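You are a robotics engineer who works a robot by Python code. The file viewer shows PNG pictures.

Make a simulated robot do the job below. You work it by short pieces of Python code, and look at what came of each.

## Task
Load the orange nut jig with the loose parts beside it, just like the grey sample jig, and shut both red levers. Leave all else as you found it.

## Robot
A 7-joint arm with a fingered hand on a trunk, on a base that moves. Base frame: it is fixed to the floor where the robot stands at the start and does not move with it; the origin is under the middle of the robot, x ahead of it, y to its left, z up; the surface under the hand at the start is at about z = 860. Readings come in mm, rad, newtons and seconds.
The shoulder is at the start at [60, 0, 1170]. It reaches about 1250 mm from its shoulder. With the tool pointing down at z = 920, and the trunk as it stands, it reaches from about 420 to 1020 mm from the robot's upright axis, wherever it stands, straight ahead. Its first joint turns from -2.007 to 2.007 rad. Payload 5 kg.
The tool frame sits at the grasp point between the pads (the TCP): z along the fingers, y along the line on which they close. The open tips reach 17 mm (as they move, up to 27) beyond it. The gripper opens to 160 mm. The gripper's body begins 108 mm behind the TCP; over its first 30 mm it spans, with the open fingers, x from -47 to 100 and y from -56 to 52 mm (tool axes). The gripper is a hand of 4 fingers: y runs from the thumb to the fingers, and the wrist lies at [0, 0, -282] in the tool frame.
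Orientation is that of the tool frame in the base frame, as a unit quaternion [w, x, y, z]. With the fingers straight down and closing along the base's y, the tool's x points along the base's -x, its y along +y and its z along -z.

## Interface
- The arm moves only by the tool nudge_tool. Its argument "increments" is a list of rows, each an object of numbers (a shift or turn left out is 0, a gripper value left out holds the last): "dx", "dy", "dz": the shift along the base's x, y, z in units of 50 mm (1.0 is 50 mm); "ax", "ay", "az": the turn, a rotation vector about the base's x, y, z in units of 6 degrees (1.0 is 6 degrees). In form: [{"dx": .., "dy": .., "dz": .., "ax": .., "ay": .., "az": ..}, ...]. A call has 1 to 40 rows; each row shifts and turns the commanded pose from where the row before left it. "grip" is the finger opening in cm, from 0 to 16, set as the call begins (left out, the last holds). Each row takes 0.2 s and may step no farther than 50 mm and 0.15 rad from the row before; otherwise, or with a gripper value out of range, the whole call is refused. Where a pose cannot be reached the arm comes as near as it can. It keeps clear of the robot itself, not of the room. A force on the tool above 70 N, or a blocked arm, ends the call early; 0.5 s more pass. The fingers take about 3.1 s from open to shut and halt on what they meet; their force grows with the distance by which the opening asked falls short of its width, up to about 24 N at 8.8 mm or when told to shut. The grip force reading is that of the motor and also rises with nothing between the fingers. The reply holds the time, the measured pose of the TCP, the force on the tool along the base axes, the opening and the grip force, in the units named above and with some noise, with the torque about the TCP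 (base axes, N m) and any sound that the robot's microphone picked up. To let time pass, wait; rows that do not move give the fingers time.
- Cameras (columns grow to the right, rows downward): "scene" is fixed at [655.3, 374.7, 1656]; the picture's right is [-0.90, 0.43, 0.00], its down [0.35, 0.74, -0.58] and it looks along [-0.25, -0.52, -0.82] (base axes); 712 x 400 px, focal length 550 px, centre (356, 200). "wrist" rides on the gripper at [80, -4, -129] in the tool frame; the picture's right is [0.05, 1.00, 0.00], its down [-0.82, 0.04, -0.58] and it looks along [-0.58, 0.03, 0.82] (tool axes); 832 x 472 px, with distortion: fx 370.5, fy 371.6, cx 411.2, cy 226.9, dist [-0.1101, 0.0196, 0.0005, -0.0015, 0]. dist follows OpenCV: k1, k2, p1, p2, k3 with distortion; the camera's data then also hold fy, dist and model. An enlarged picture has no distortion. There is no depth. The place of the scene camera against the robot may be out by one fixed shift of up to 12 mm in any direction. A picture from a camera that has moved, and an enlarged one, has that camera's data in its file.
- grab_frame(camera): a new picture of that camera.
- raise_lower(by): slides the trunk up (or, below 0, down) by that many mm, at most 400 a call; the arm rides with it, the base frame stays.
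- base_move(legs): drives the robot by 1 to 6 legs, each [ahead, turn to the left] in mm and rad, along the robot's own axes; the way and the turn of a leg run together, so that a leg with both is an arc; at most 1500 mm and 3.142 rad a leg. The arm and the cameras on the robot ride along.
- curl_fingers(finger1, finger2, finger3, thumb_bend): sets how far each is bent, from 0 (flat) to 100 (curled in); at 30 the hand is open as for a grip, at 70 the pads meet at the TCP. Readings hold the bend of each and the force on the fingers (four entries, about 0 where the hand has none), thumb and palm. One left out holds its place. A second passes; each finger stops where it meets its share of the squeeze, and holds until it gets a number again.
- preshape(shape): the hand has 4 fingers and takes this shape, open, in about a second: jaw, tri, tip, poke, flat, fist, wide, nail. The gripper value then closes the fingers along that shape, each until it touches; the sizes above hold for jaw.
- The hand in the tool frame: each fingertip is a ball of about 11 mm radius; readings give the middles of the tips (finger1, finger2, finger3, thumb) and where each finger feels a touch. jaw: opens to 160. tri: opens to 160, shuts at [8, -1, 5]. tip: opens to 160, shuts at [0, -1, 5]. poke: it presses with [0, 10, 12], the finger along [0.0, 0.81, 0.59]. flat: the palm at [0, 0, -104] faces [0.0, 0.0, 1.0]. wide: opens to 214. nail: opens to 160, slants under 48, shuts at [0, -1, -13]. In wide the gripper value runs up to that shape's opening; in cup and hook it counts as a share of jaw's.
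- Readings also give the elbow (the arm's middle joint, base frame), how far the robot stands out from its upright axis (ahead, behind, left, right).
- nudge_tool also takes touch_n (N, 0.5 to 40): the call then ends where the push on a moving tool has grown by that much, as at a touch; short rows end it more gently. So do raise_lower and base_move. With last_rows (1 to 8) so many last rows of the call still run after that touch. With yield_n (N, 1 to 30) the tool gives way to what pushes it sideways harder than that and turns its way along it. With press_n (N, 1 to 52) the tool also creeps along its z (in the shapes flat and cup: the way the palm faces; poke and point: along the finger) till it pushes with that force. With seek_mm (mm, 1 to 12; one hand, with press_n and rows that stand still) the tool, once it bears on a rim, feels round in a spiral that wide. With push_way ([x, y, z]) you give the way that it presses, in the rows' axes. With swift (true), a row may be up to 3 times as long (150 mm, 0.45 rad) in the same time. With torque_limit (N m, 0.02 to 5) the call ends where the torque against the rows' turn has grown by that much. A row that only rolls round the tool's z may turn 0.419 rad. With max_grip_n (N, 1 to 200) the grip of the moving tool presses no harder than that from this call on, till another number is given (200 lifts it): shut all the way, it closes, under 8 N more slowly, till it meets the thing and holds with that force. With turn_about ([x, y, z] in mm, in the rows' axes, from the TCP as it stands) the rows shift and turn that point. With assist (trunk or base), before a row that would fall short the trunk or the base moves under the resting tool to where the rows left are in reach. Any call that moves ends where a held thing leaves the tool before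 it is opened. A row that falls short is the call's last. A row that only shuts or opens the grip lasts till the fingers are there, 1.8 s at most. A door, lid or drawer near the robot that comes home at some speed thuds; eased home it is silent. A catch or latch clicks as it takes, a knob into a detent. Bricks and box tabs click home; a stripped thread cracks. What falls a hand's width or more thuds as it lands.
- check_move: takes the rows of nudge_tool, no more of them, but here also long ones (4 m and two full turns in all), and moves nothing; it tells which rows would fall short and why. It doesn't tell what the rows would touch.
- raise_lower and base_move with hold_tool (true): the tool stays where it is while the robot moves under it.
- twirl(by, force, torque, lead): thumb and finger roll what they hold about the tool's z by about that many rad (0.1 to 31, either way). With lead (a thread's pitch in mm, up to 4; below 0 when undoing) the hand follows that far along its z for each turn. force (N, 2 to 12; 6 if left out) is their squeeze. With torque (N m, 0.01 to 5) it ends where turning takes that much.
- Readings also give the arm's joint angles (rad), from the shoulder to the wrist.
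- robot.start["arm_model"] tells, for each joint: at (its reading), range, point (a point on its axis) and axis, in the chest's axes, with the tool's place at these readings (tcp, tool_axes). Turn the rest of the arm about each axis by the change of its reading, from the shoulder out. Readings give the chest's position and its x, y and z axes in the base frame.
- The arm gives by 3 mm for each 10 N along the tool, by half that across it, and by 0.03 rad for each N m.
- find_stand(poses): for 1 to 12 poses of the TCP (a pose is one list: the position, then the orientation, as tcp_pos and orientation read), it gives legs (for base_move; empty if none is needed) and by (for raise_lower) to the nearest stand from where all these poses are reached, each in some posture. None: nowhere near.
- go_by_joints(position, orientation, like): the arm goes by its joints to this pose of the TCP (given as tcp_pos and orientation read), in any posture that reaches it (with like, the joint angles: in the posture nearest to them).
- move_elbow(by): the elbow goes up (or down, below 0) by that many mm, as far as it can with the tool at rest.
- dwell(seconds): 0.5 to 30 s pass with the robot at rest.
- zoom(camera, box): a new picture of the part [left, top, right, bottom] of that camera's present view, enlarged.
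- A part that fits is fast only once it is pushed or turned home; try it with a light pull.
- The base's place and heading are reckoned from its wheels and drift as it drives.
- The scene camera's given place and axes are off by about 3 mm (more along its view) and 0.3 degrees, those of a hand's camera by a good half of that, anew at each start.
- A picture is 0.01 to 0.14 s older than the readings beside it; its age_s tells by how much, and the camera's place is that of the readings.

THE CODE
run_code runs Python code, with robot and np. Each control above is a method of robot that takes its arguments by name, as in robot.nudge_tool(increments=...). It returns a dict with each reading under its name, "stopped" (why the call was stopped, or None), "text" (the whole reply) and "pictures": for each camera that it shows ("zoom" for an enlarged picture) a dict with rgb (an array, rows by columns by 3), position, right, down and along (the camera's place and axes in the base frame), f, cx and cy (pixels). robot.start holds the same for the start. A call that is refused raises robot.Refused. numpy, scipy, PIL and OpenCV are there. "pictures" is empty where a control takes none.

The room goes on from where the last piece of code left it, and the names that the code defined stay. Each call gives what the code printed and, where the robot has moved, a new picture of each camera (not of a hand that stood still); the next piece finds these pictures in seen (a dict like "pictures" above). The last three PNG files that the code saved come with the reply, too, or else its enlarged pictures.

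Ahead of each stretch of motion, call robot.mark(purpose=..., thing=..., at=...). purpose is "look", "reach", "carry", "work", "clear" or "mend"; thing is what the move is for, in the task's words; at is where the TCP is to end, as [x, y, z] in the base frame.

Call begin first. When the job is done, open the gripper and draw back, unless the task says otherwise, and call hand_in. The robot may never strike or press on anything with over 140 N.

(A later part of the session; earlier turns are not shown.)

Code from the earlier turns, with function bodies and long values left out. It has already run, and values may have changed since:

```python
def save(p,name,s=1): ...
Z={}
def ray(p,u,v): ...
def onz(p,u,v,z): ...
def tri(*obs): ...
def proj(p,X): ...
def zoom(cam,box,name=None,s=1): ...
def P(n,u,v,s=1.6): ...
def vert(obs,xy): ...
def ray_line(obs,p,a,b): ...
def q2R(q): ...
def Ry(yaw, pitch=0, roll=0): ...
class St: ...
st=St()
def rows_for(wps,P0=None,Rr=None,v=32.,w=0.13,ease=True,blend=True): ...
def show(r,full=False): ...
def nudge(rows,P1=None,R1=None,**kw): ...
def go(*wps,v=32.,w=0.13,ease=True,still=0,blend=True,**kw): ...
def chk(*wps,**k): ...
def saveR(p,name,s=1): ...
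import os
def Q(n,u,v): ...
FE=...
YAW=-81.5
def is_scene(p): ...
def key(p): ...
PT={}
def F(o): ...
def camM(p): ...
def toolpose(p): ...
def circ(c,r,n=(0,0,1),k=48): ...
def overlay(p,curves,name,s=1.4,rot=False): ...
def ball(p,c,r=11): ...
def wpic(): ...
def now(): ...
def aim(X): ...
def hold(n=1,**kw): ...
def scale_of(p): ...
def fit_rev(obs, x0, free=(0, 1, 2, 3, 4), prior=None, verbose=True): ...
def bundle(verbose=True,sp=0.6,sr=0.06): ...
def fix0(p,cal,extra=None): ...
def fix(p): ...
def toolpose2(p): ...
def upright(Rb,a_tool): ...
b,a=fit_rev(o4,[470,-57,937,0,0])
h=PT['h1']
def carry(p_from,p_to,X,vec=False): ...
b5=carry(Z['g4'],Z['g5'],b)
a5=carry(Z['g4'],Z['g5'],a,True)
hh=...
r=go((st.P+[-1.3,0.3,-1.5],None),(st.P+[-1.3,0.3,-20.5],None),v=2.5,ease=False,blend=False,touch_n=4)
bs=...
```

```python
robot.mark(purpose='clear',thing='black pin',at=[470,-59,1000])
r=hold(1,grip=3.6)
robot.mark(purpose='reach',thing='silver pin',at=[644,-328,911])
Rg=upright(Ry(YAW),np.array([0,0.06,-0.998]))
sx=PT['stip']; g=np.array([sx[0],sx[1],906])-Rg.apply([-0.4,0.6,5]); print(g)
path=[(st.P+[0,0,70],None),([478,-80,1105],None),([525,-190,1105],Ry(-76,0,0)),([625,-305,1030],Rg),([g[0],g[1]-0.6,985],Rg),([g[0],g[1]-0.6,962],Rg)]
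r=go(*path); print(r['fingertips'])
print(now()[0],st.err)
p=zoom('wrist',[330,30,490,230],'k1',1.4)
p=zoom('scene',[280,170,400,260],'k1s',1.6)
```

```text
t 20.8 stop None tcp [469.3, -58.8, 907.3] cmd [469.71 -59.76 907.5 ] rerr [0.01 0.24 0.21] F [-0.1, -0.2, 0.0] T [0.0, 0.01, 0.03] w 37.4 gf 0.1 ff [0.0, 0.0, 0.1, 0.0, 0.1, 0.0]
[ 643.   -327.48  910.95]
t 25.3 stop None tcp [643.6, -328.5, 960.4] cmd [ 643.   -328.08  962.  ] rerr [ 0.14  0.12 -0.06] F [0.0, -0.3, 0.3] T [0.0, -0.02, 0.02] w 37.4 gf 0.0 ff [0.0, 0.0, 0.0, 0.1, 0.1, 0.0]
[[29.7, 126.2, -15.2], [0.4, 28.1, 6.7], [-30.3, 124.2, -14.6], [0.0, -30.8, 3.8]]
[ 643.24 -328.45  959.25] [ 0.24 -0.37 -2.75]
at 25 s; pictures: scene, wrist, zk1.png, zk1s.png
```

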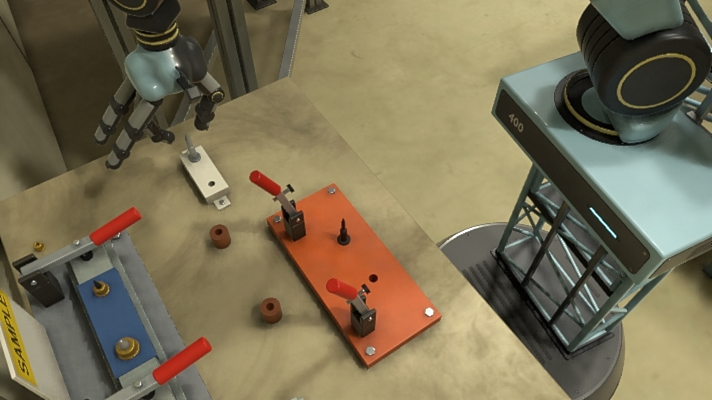

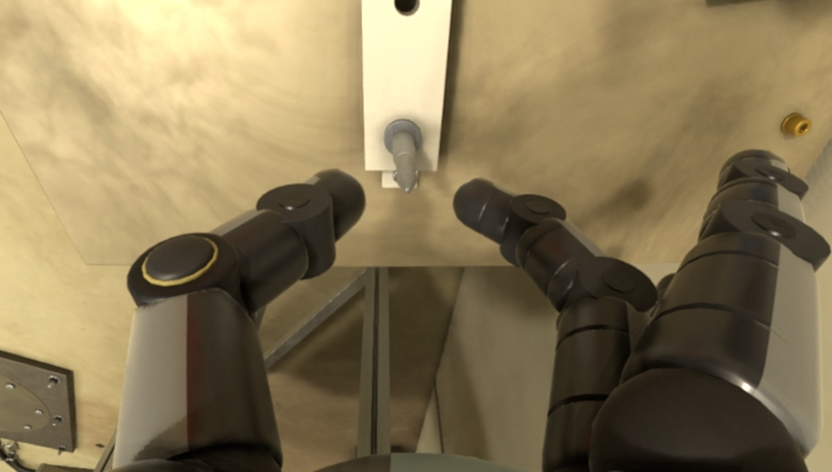

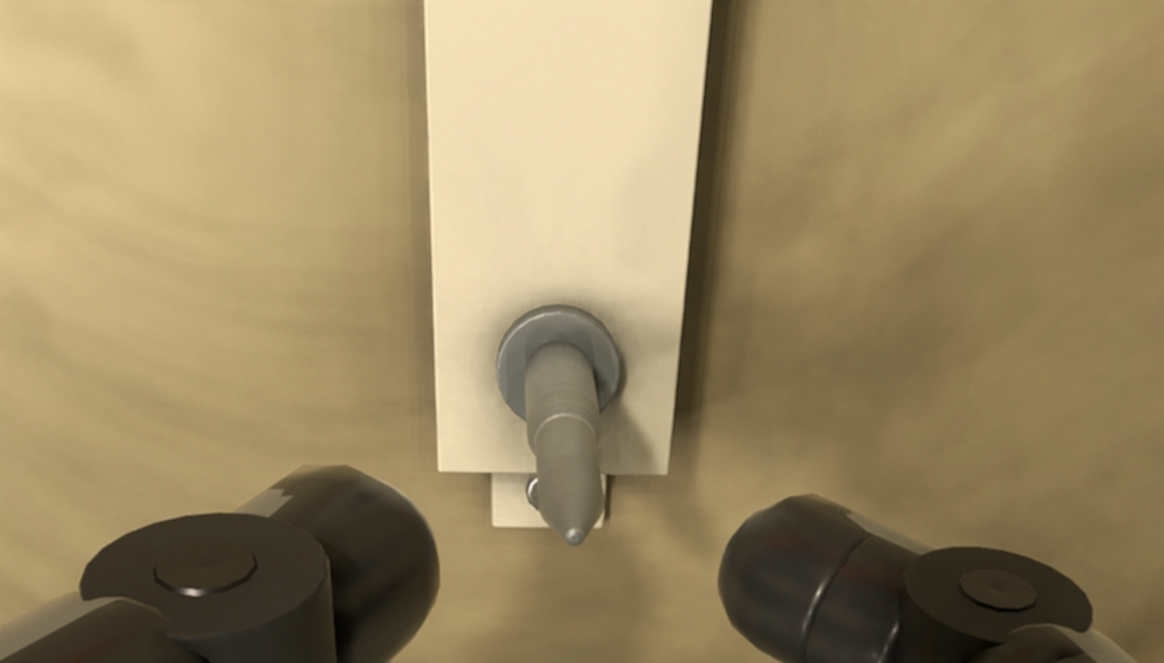

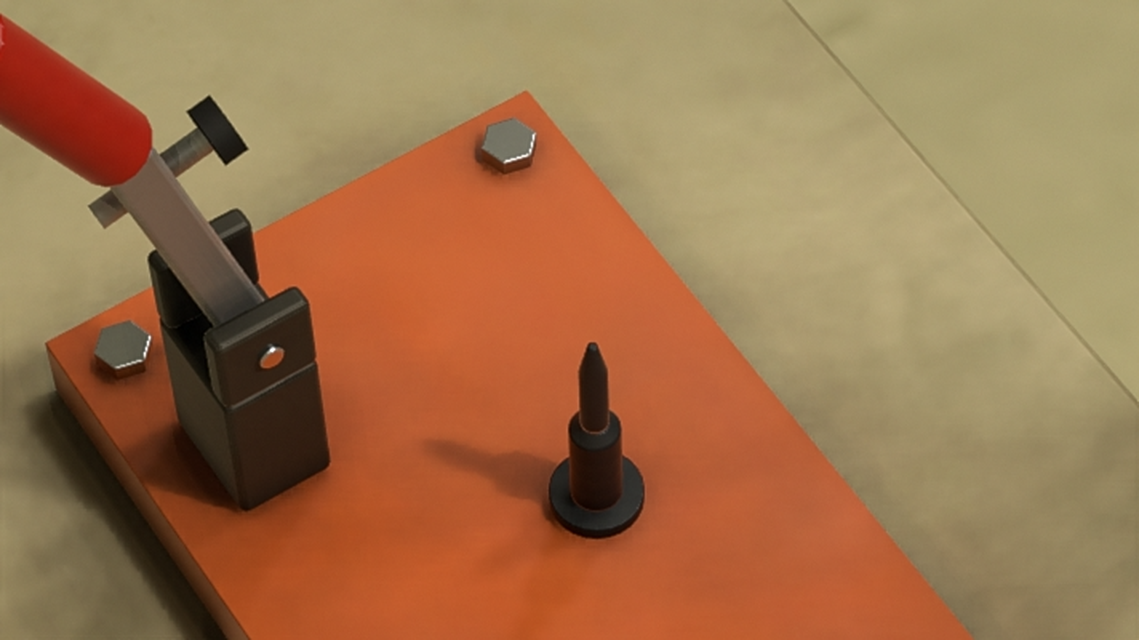

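```python
FE['stip'].append(Q('k1',574,536));FE['hold2'].append(Q('k1',668,474));FE['hold3'].append(Q('k1',439,471))
pn=zoom('wrist',[740,80,832,170],'k1n'); os.remove('zk1n.png')
bundle(['stip'])
T,R=toolpose2(Z['k1']); sx=PT['stip']
g=np.array([sx[0],sx[1],906])-R.apply([-0.2,0.6,5]); d=g-T; print(T,g,d)
r=go((st.P+[d[0],d[1],d[2]*0.5],None),(st.P+d,None),v=18)
p=zoom('wrist',[350,130,490,290],'k2',1.4)
T,R=toolpose(p)
bb,aa=fit_rev([('pt',Z['k2'],580,553,63.3,0)],[*sx[:2],884,0,0],free=(0,1),verbose=False)
print(now()[0],st.err)
save(pn,'n.png',1.4)
```

```text
wrist [ 0.96  0.29  0.65 -0.03 -0.1   0.09] [0.68 1.13 1.25 0.08 0.11 0.1 ] scene [ 0.35  1.42  3.94  0.12  0.09 -0.24] [1.84 2.07 2.24 0.11 0.12 0.12]
stip [ 643.8  -328.27  947.39] [0.78 1.02 1.75] [0.5, 0.1, 0.1, 0.4]
[ 643.35 -327.83  958.98] [ 642.89 -328.22  910.96] [ -0.46  -0.39 -48.03]
t 26.7 stop None tcp [641.5, -327.7, 913.1] cmd [ 642.54 -328.47  913.97] rerr [ 0.14  0.12 -0.06] F [0.0, -0.3, -1.0] T [0.02, 0.01, 0.0] w 37.4 gf 0.1 ff [0.0, 0.0, 0.0, 0.0, 0.1, 0.0]
[ 642.51 -327.91  912.  ] [-0.03  0.56 -1.98]
at 27 s; pictures: scene, wrist, zk2.png, n.png
```

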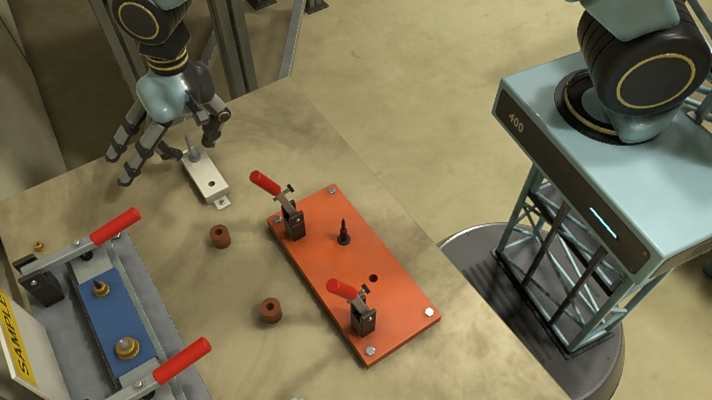

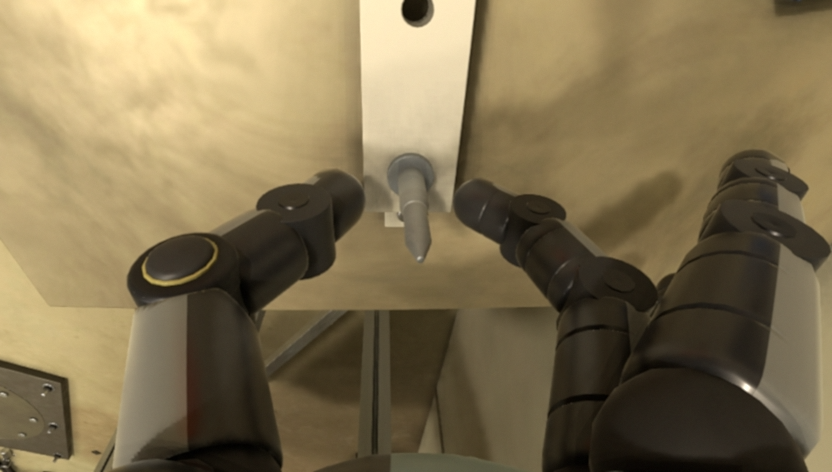

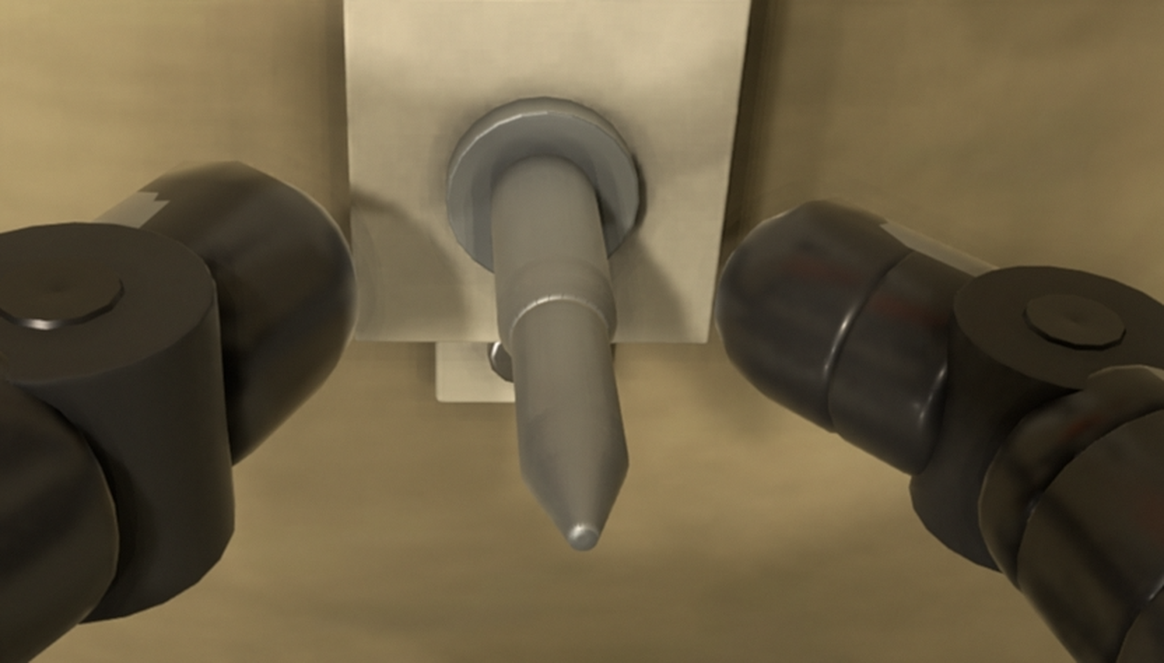

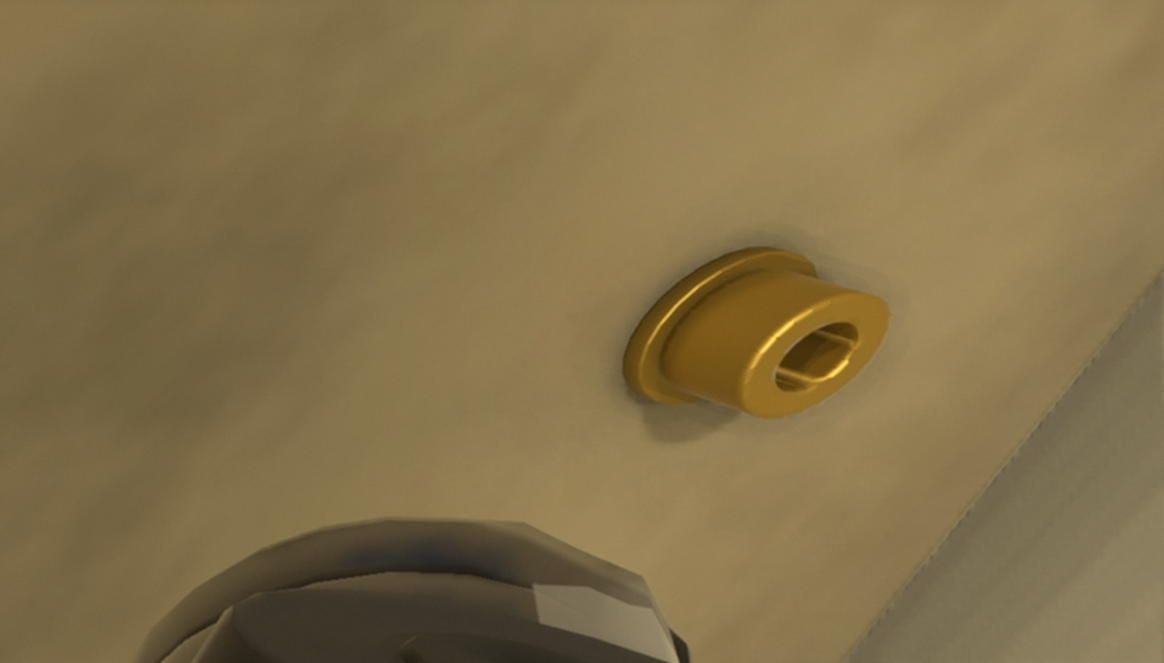

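```python
FE['nut'].append(Q('k1n',817,357)); FE['stip'].append(Q('k2',583,536))
r=hold(1,grip=0,max_grip_n=14); print(r['fingertips'],r['touch'])
robot.mark(purpose='carry',thing='silver pin',at=[457,25,909])
r=go((st.P+[0,0,46],None),v=12); print(r['fingertips'],r['touch'])
p=zoom('wrist',[350,130,490,290],'k3',1.4)
p=zoom('scene',[140,90,260,180],'k3s',1.6)
```

```text
t 28.6 stop None tcp [641.5, -327.6, 913.0] cmd [ 642.54 -328.47  913.97] rerr [ 0.14  0.12 -0.06] F [0.6, 0.1, -0.1] T [0.0, -0.02, -0.03] w 9.9 gf 14.5 ff [0.0, 8.4, 0.1, 0.1, 8.0, 0.0]
[[30.1, 121.5, -12.2], [-0.1, 14.3, 6.0], [-29.9, 119.2, -11.0], [0.1, -16.0, 3.3]] [None, [0.0, 6.2, 5.2], None, [0.0, -6.3, 4.4]]
t 30.1 stop None tcp [643.9, -328.4, 958.1] cmd [ 642.54 -328.47  959.97] rerr [ 0.14  0.12 -0.06] F [-0.2, 0.4, -1.0] T [-0.01, 0.03, 0.0] w 10.2 gf 14.3 ff [0.1, 11.2, 0.1, 0.0, 11.2, 0.0]
[[30.1, 93.7, 3.4], [-0.3, 14.3, 5.4], [-29.9, 95.1, 5.2], [0.1, -16.0, 3.3]] [None, [0.1, 4.9, 4.6], None, [0.1, -6.3, 4.9]]
at 30 s; pictures: scene, wrist, zk3.png, zk3s.png
```

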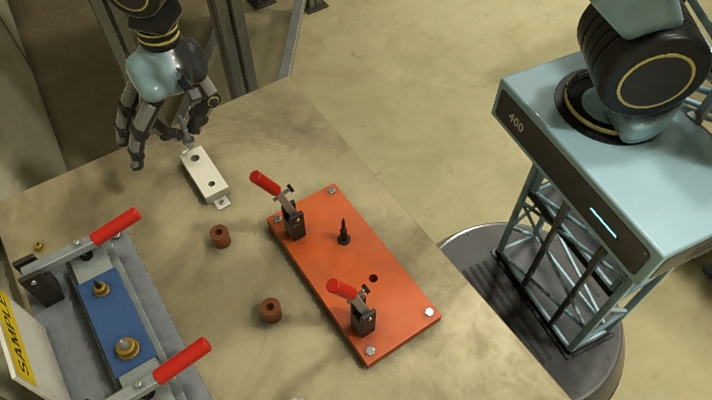

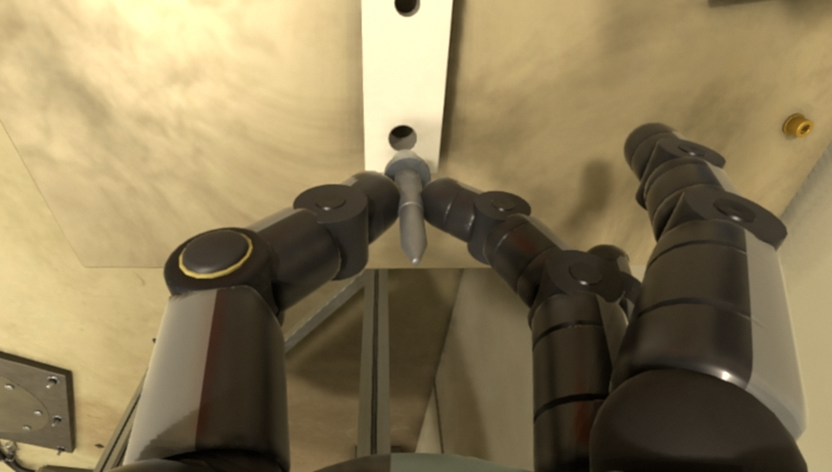

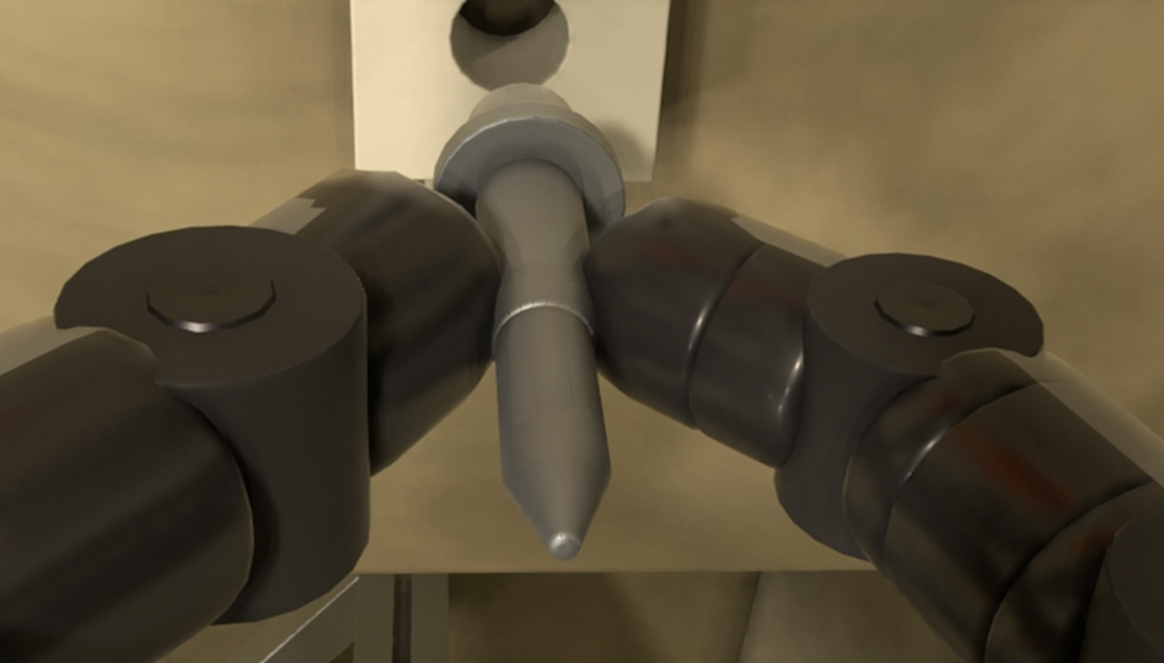

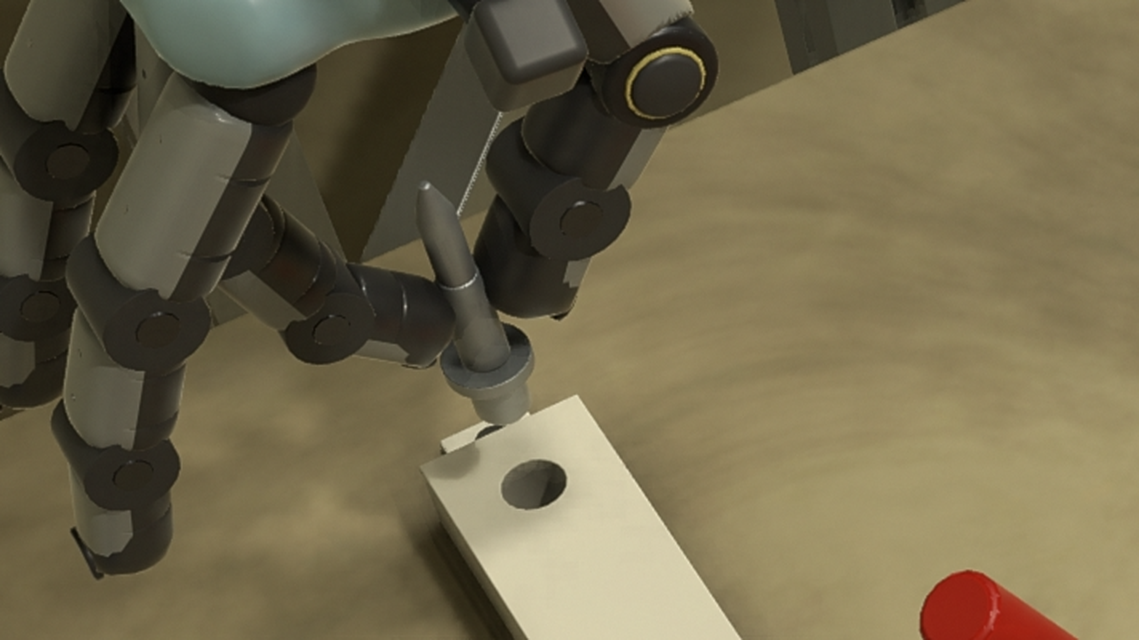

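```python
FE['hold2'].append(Q('k3',652,181)) if False else None
ok3=[('pt',Z['k3'],564,545,63.3,0),('circ',Z['k3'],433,195,3.5,11),('circ',Z['k3'],624,200,3.5,11),('circ',Z['k3'],530,117,3.5,11),('circ',Z['k3'],530,103,0,11)]
T,R=toolpose(Z['k3'])
b,a=fit_rev(ok3,[644,-328,931,0,0],prior=lambda x,a:[(R.inv().apply(x[:3]-T)[2]-26.6)*0.3])
hb=R.inv().apply(b-T); ha=R.inv().apply(a); print(hb,ha*100)
H2=onz(*F(P('cl2',756,106)),PT['h1'][2]); print(H2)
Rt=upright(Ry(-91.5),ha)
tgt=H2+[0,0,50]-Rt.apply(hb); print(tgt)
path=[([620,-305,1030],None),([520,-185,1110],None),([470,-60,1112],Rt),([tgt[0],tgt[1]-5,1080],Rt),([tgt[0],tgt[1]-.5,1020],Rt),(tgt+[0,-0.5,2],Rt)]
chk(*path)
r=go(*path); print(r['fingertips'],r['touch'])
print(now()[0],st.err)
p=zoom('wrist',[350,110,490,290],'k4',1.4)
p=zoom('scene',[310,220,430,300],'k4s',1.6)
```

```text
fit [ 644.62 -329.52  931.22   -0.42    1.58] res [ 0.01 -0.    0.   -0.21 -0.2  -0.05  0.1   0.09]
[-1.69 -0.86 26.88] [  2.88   5.55 -99.8 ]
[457.91  25.29 881.76]
[457.3   26.22 958.68]
21 every row is in reach
fingertips at the last pose, as now bent (base frame): [[552.0, 54.0, 962.0], [472.0, 27.0, 955.0], [552.0, -6.0, 959.0], [442.0, 27.0, 956.0]]
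t 34.7 stop None tcp [457.8, 26.7, 959.2] cmd [457.3   25.72 960.68] rerr [ 0.02  0.29 -0.04] F [-0.5, 0.1, -0.8] T [0.01, -0.01, -0.02] w 10.3 gf 14.2 ff [0.0, 11.1, 0.1, 0.0, 11.0, 0.1]
[[30.1, 93.7, 3.4], [-0.3, 14.3, 5.4], [-29.9, 95.1, 5.2], [0.1, -16.0, 3.3]] [None, [0.2, 5.7, 5.0], None, [0.5, -6.5, 3.6]]
[457.51  26.   957.45] [ 0.22  0.28 -3.23]
at 35 s; pictures: scene, wrist, zk4.png, zk4s.png
```

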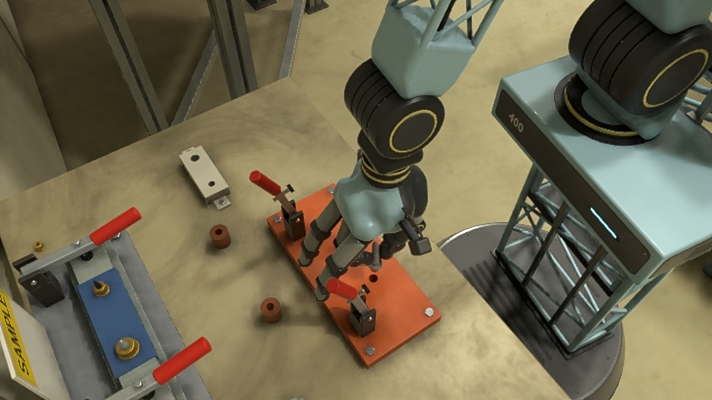

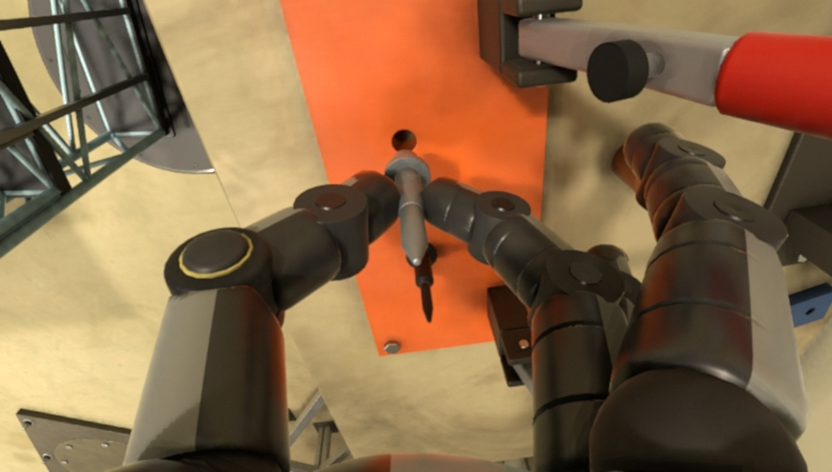

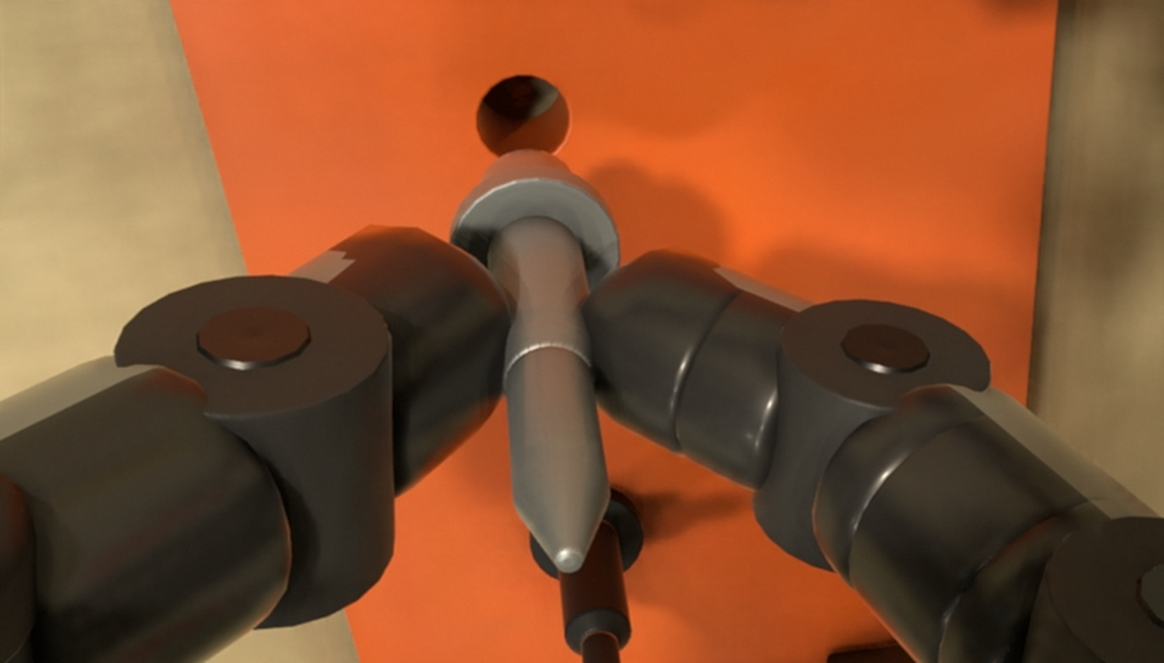

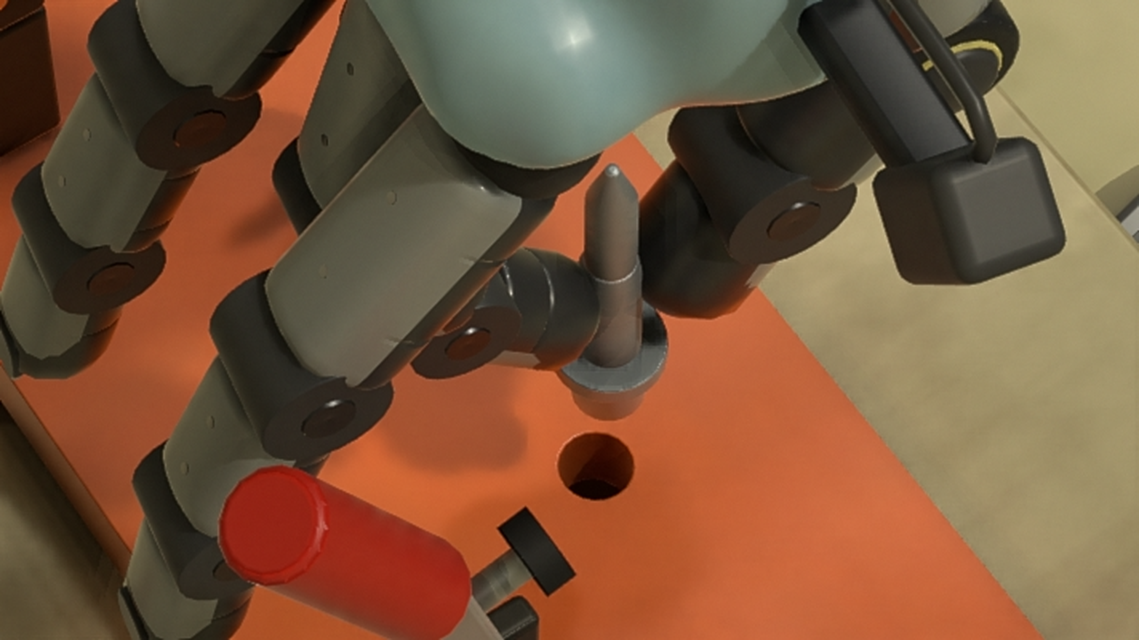

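```python
FE['h2']=[P('cl2',756,106),Q('k4',523,116),P('k4s',595.5,466)]
FE['heldtip2']=[Q('k4',568,558),P('k4s',612,170)]
p=zoom('wrist',[360,270,560,370],'k4b',1.4)
p=zoom('wrist',[460,0,832,150],'k4c',1.4)
```

```text
at 35 s; pictures: zk4b.png, zk4c.png
```

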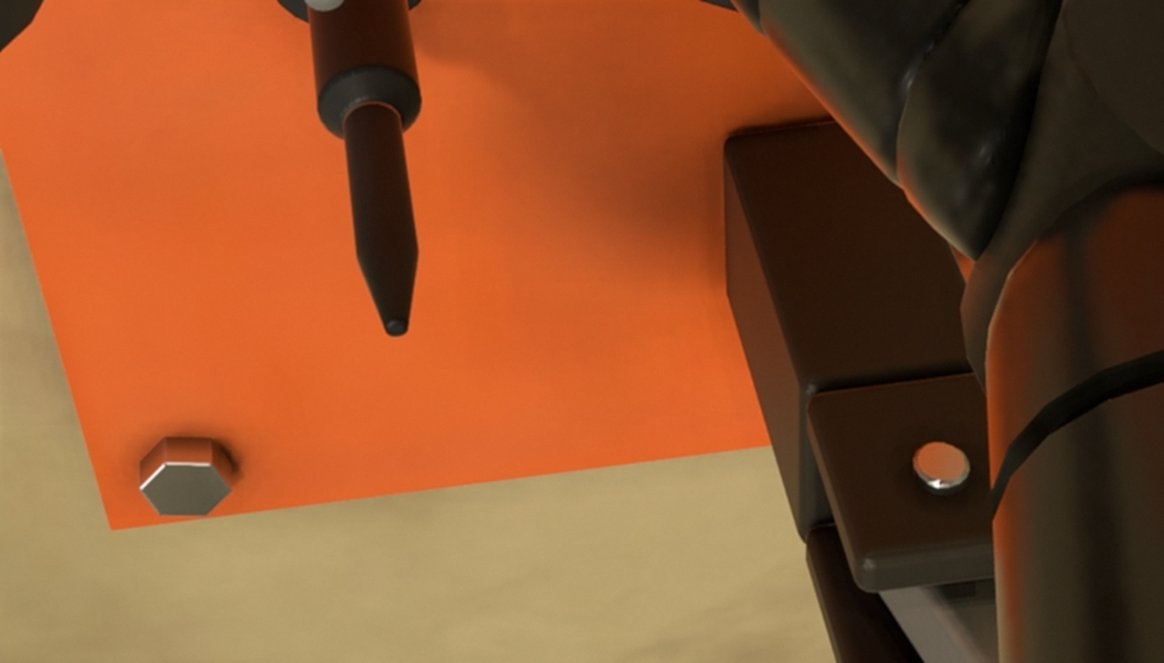

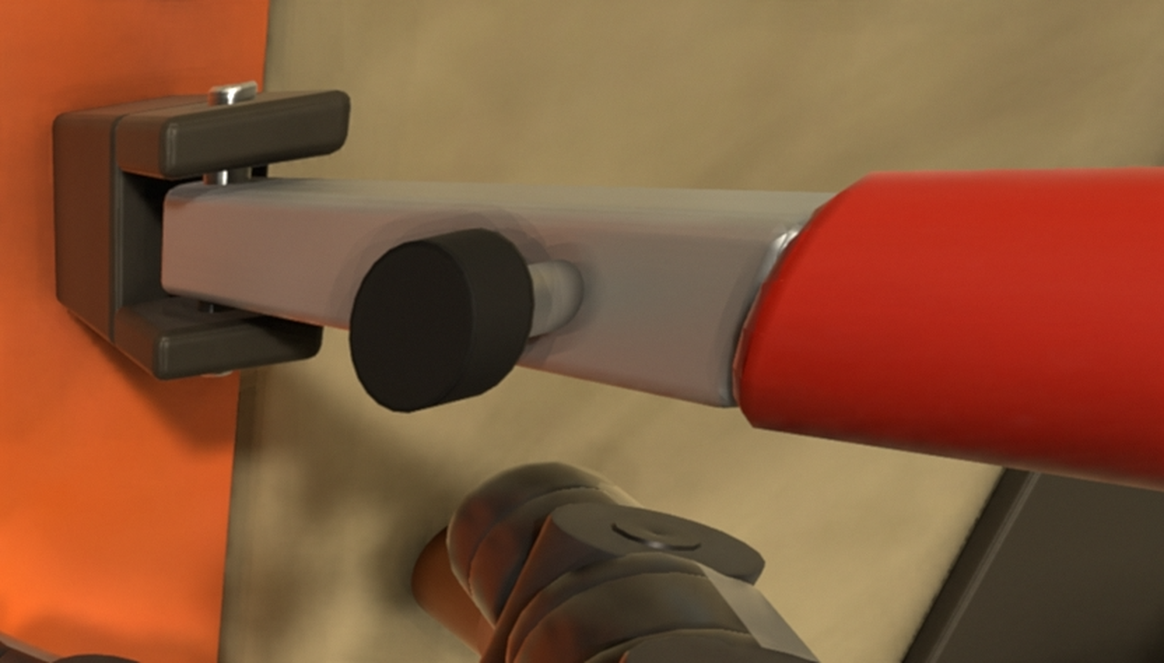

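```python
FE['jb']=[Q('k4b',396,327),P('k1s',592,345)]
FE['jc']=[Q('k4b',111,530),P('k1s',527,91),P('cl1',847,162)]
FE['jbolt']=[Q('k4b',185,489),P('k1s',509,141),P('cl1',829,212)]
FE['piv1']=[Q('k4b',941,468),P('k1s',272,357),P('cl1',592,428)]
FE['piv2']=[Q('k4c',233,87),P('cl2',733,434)]
bundle(['h1','h2','jb','jc','jbolt','piv1','piv2','heldtip2'])
ok4=[('pt',Z['k4'],568,558,63.3,0),('circ',Z['k4'],451,240,3.5,11),('circ',Z['k4'],620,252,3.5,11),('circ',Z['k4'],536,180,3.5,11),('pt',Z['k4s'],612,170,63.3,0),('circ',Z['k4s'],668,345,3.5,11),('circ',Z['k4s'],612,392,3.5,11),('cyl',Z['k4s'],641,330,20,5.8),('cyl',Z['k4'],489,258,20,5.8),('cyl',Z['k4'],583,258,20,5.8)]
b,a=fit_rev(ok4,[458,25,931,0,0])
T,R=toolpose2(Z['k4']); print(R.inv().apply(b-T),R.inv().apply(a)*100)
h=PT['h2']; e=b-14*a; d=h+[0,0,4]-e; print(e,h,d)
overlay(Z['k4s'],[circ(b,11,a),circ(b-14*a,6.5,a),circ(b+29.5*a,5.8,a),circ(h,7.6)],'a.png',1.6)
overlay(Z['k4'],[circ(b,11,a),circ(b-14*a,6.5,a),circ(b+29.5*a,5.8,a),circ(h,7.6)],'b.png',1.4)
```

```text
wrist [ 0.67  0.31  0.66 -0.03 -0.08  0.09] [0.59 1.1  1.25 0.07 0.09 0.08] scene [ 0.28  0.58  5.24  0.07  0.07 -0.23] [1.53 1.79 1.86 0.09 0.1  0.09]
h1 [470.99 -58.55 881.61] [0.61 0.84 2.12] [0.1, 0.0, 0.1]
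h2 [457.99  24.56 881.17] [0.7  0.95 2.32] [0.1, 0.1, 0.2]
heldtip2 [458.09  23.94 991.91] [0.67 1.07 1.93] [0.1, 0.2]
jb [470.97 -58.63 944.24] [0.67 1.2  1.9 ] [0.2, 0.6]
jc [ 438.21 -172.22  881.82] [0.83 1.5  2.1 ] [0.3, 0.3, 0.2]
jbolt [ 449.7  -156.62  886.75] [0.78 1.42 2.07] [0.2, 0.2, 0.1]
piv1 [533.97 -88.2  940.08] [0.61 1.02 1.79] [0.5, 0.5, 0.7]
piv2 [504.2  105.64 939.44] [0.67 0.7  1.81] [0.2, 0.1]
fit [457.51  25.35 929.53   0.63  -0.74] res [ 0.2  -0.07  0.07 -0.15 -0.06 -0.42 -0.19  0.06  0.02  0.21  0.17  0.27
 -0.02  0.26]
[-1.8  -1.09 27.79] [  1.69   6.22 -99.79]
[457.35  25.53 915.53] [457.99  24.56 881.17] [  0.64  -0.97 -30.36]
at 35 s; pictures: a.png, b.png
```

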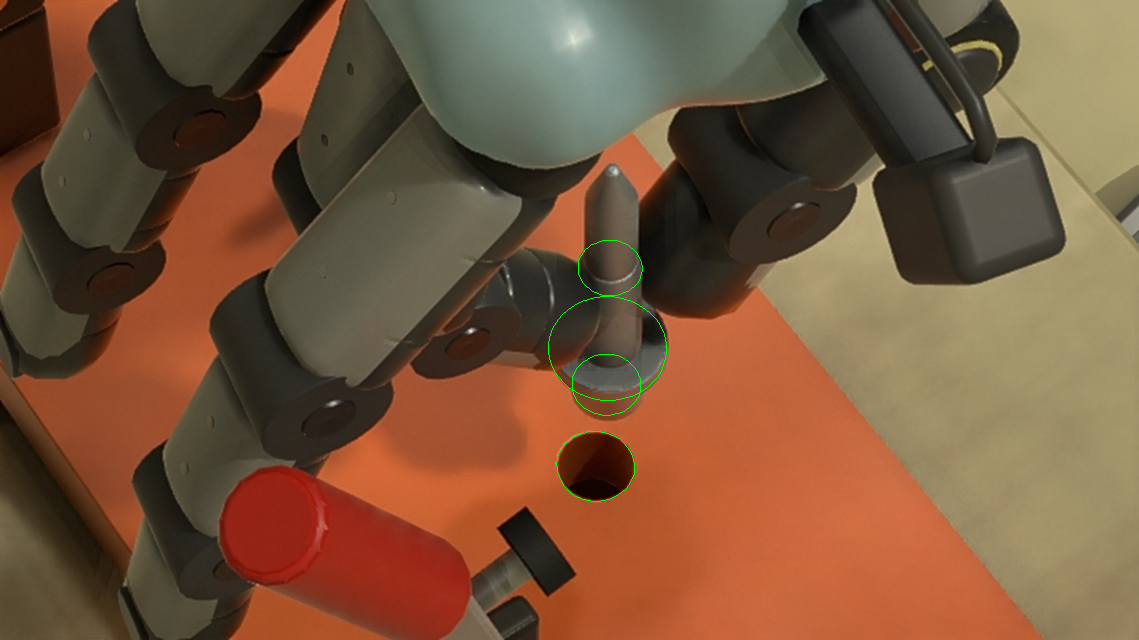

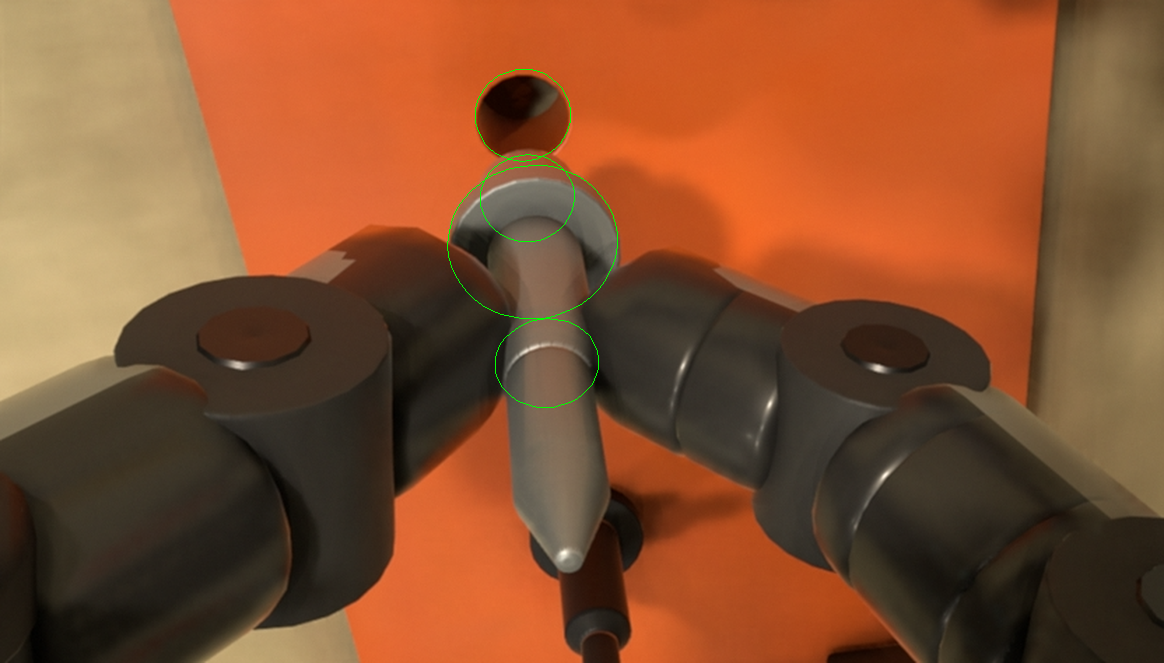

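```python
FE['h2'][1]=Q('k4',523,121)
bundle(['h1','h2'])
b,a=fit_rev(ok4,[458,25,931,0,0])
h=PT['h2']; e=b-14*a; d=h+[0,0,4]-e; print(e,h,d)
r=go((st.P+[d[0],d[1],d[2]*0.6],None),(st.P+d,None),v=14)
print(now()[0],st.err)
p=zoom('wrist',[350,110,490,290],'k5',1.4)
p=zoom('scene',[310,230,430,300],'k5s',1.6)
```

```text
wrist [ 0.65  0.41  0.7  -0.01 -0.1   0.09] [0.59 1.1  1.25 0.07 0.09 0.08] scene [ 0.04  0.77  5.55  0.09  0.08 -0.24] [1.54 1.8  1.87 0.09 0.1  0.09]
h1 [471.01 -58.66 881.73] [0.61 0.84 2.12] [0.1, 0.1, 0.1]
h2 [457.82  23.77 880.37] [0.71 0.96 2.34] [0.7, 0.8, 0.5]
fit [457.39  25.05 928.94   0.63  -0.87] res [ 0.18 -0.1   0.1  -0.07 -0.03 -0.26 -0.18  0.09  0.01  0.15  0.03  0.22
  0.01  0.29]
[457.24  25.26 914.94] [457.82  23.77 880.37] [  0.58  -1.5  -30.58]
t 36.1 stop None tcp [457.7, 24.8, 928.1] cmd [457.87  24.23 930.11] rerr [ 0.02  0.29 -0.04] F [0.9, 0.2, -0.5] T [-0.01, 0.02, 0.0] w 10.3 gf 14.1 ff [0.0, 11.1, 0.0, 0.0, 11.0, 0.1]
[457.29  26.65 926.93] [-0.58  2.42 -3.17]
at 36 s; pictures: scene, wrist, zk5.png, zk5s.png
```

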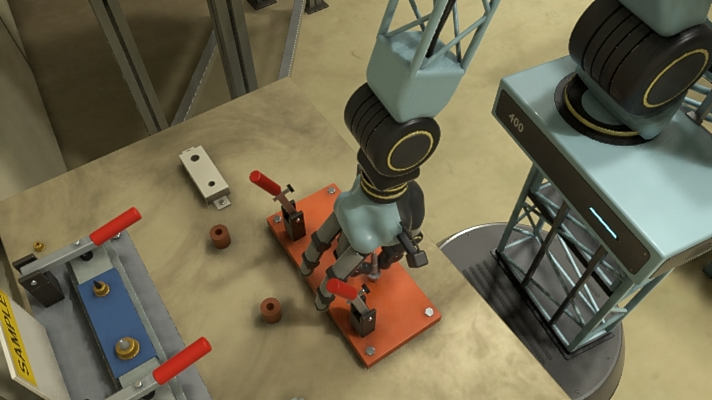

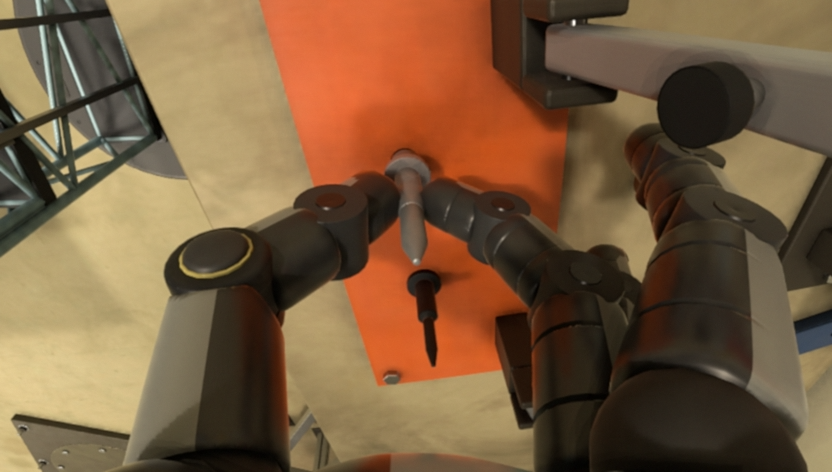

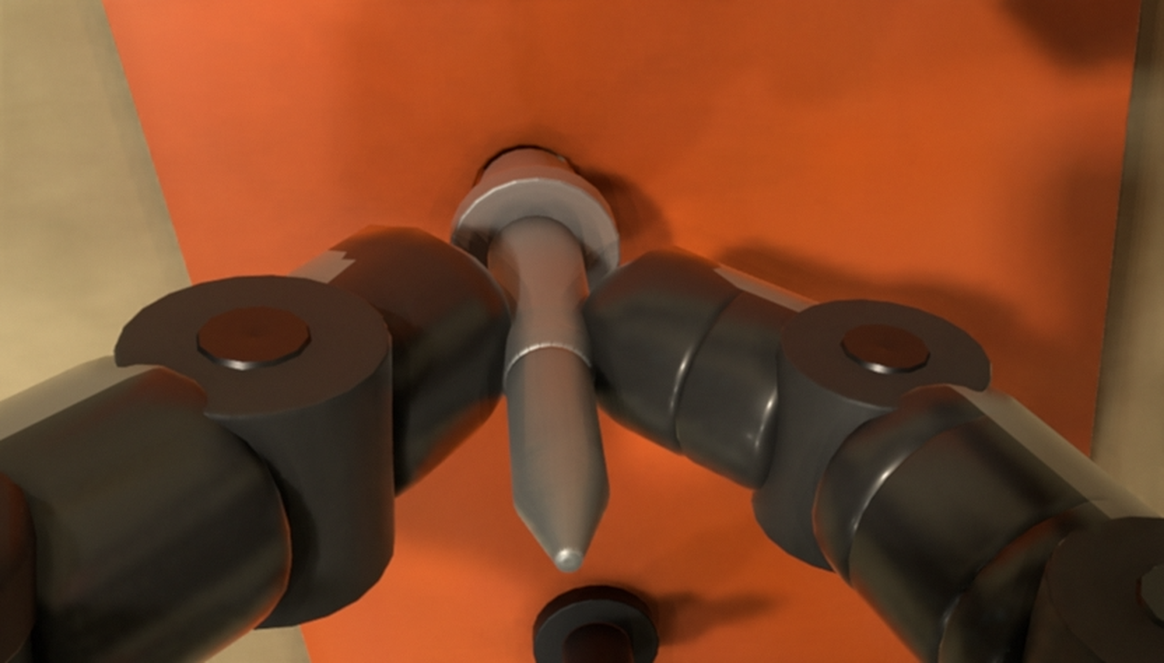

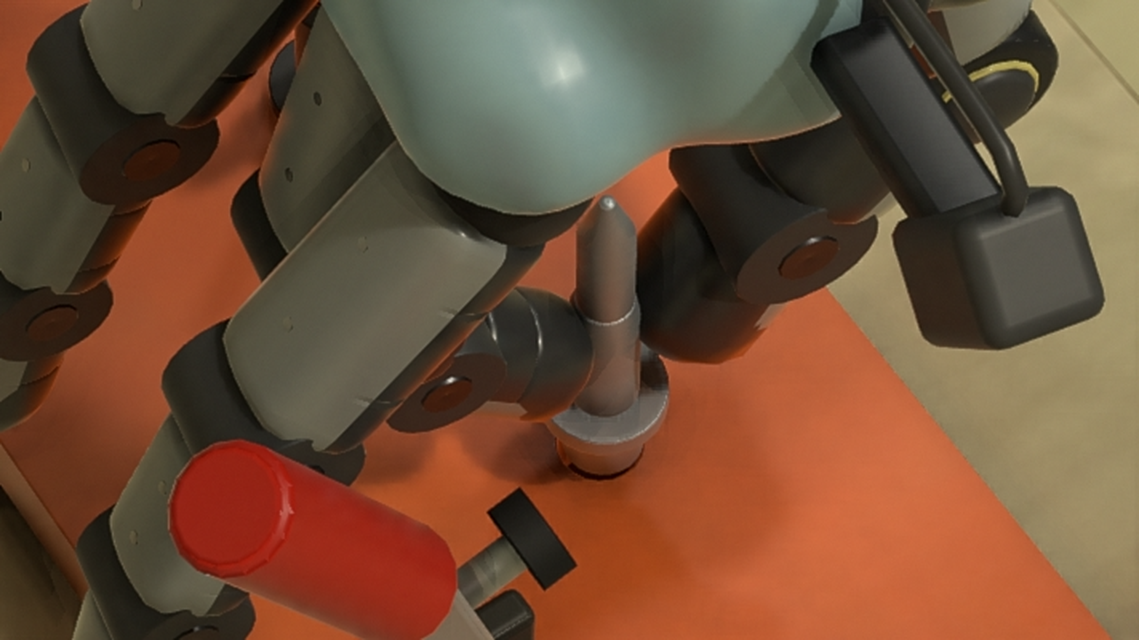

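```python
robot.mark(purpose='work',thing='silver pin',at=[457,24,909])
r=go((st.P+[0,-0.4,-2],None),(st.P+[0,-0.4,-20.5],None),v=2.5,ease=False,blend=False,touch_n=4)
p=zoom('wrist',[350,110,490,290],'k6',1.4)
p=zoom('scene',[310,230,430,300],'k6s')
overlay(p,[circ(h,11),circ(h+[0,0,3.5],11),circ(h+[0,0,29.5],5.8),h+[0,0,63.3]],'zk6s.png',1.6)
```

```text
t 38.7 stop stopped in row 9: the force on the tool changed by as much as was asked; the commanded pose now lies on the row's line, as far along as the tool got tcp [459.3, 25.2, 910.7] cmd [459.3  25.2 910.7] rerr [ 0.1   0.04 -0.04] F [-0.8, 0.3, 1.0] T [0.01, -0.02, -0.01] w 9.7 gf 14.4 ff [0.0, 11.7, 0.0, 0.1, 11.9, 0.0]
at 39 s; pictures: scene, wrist, zk6.png, zk6s.png
```

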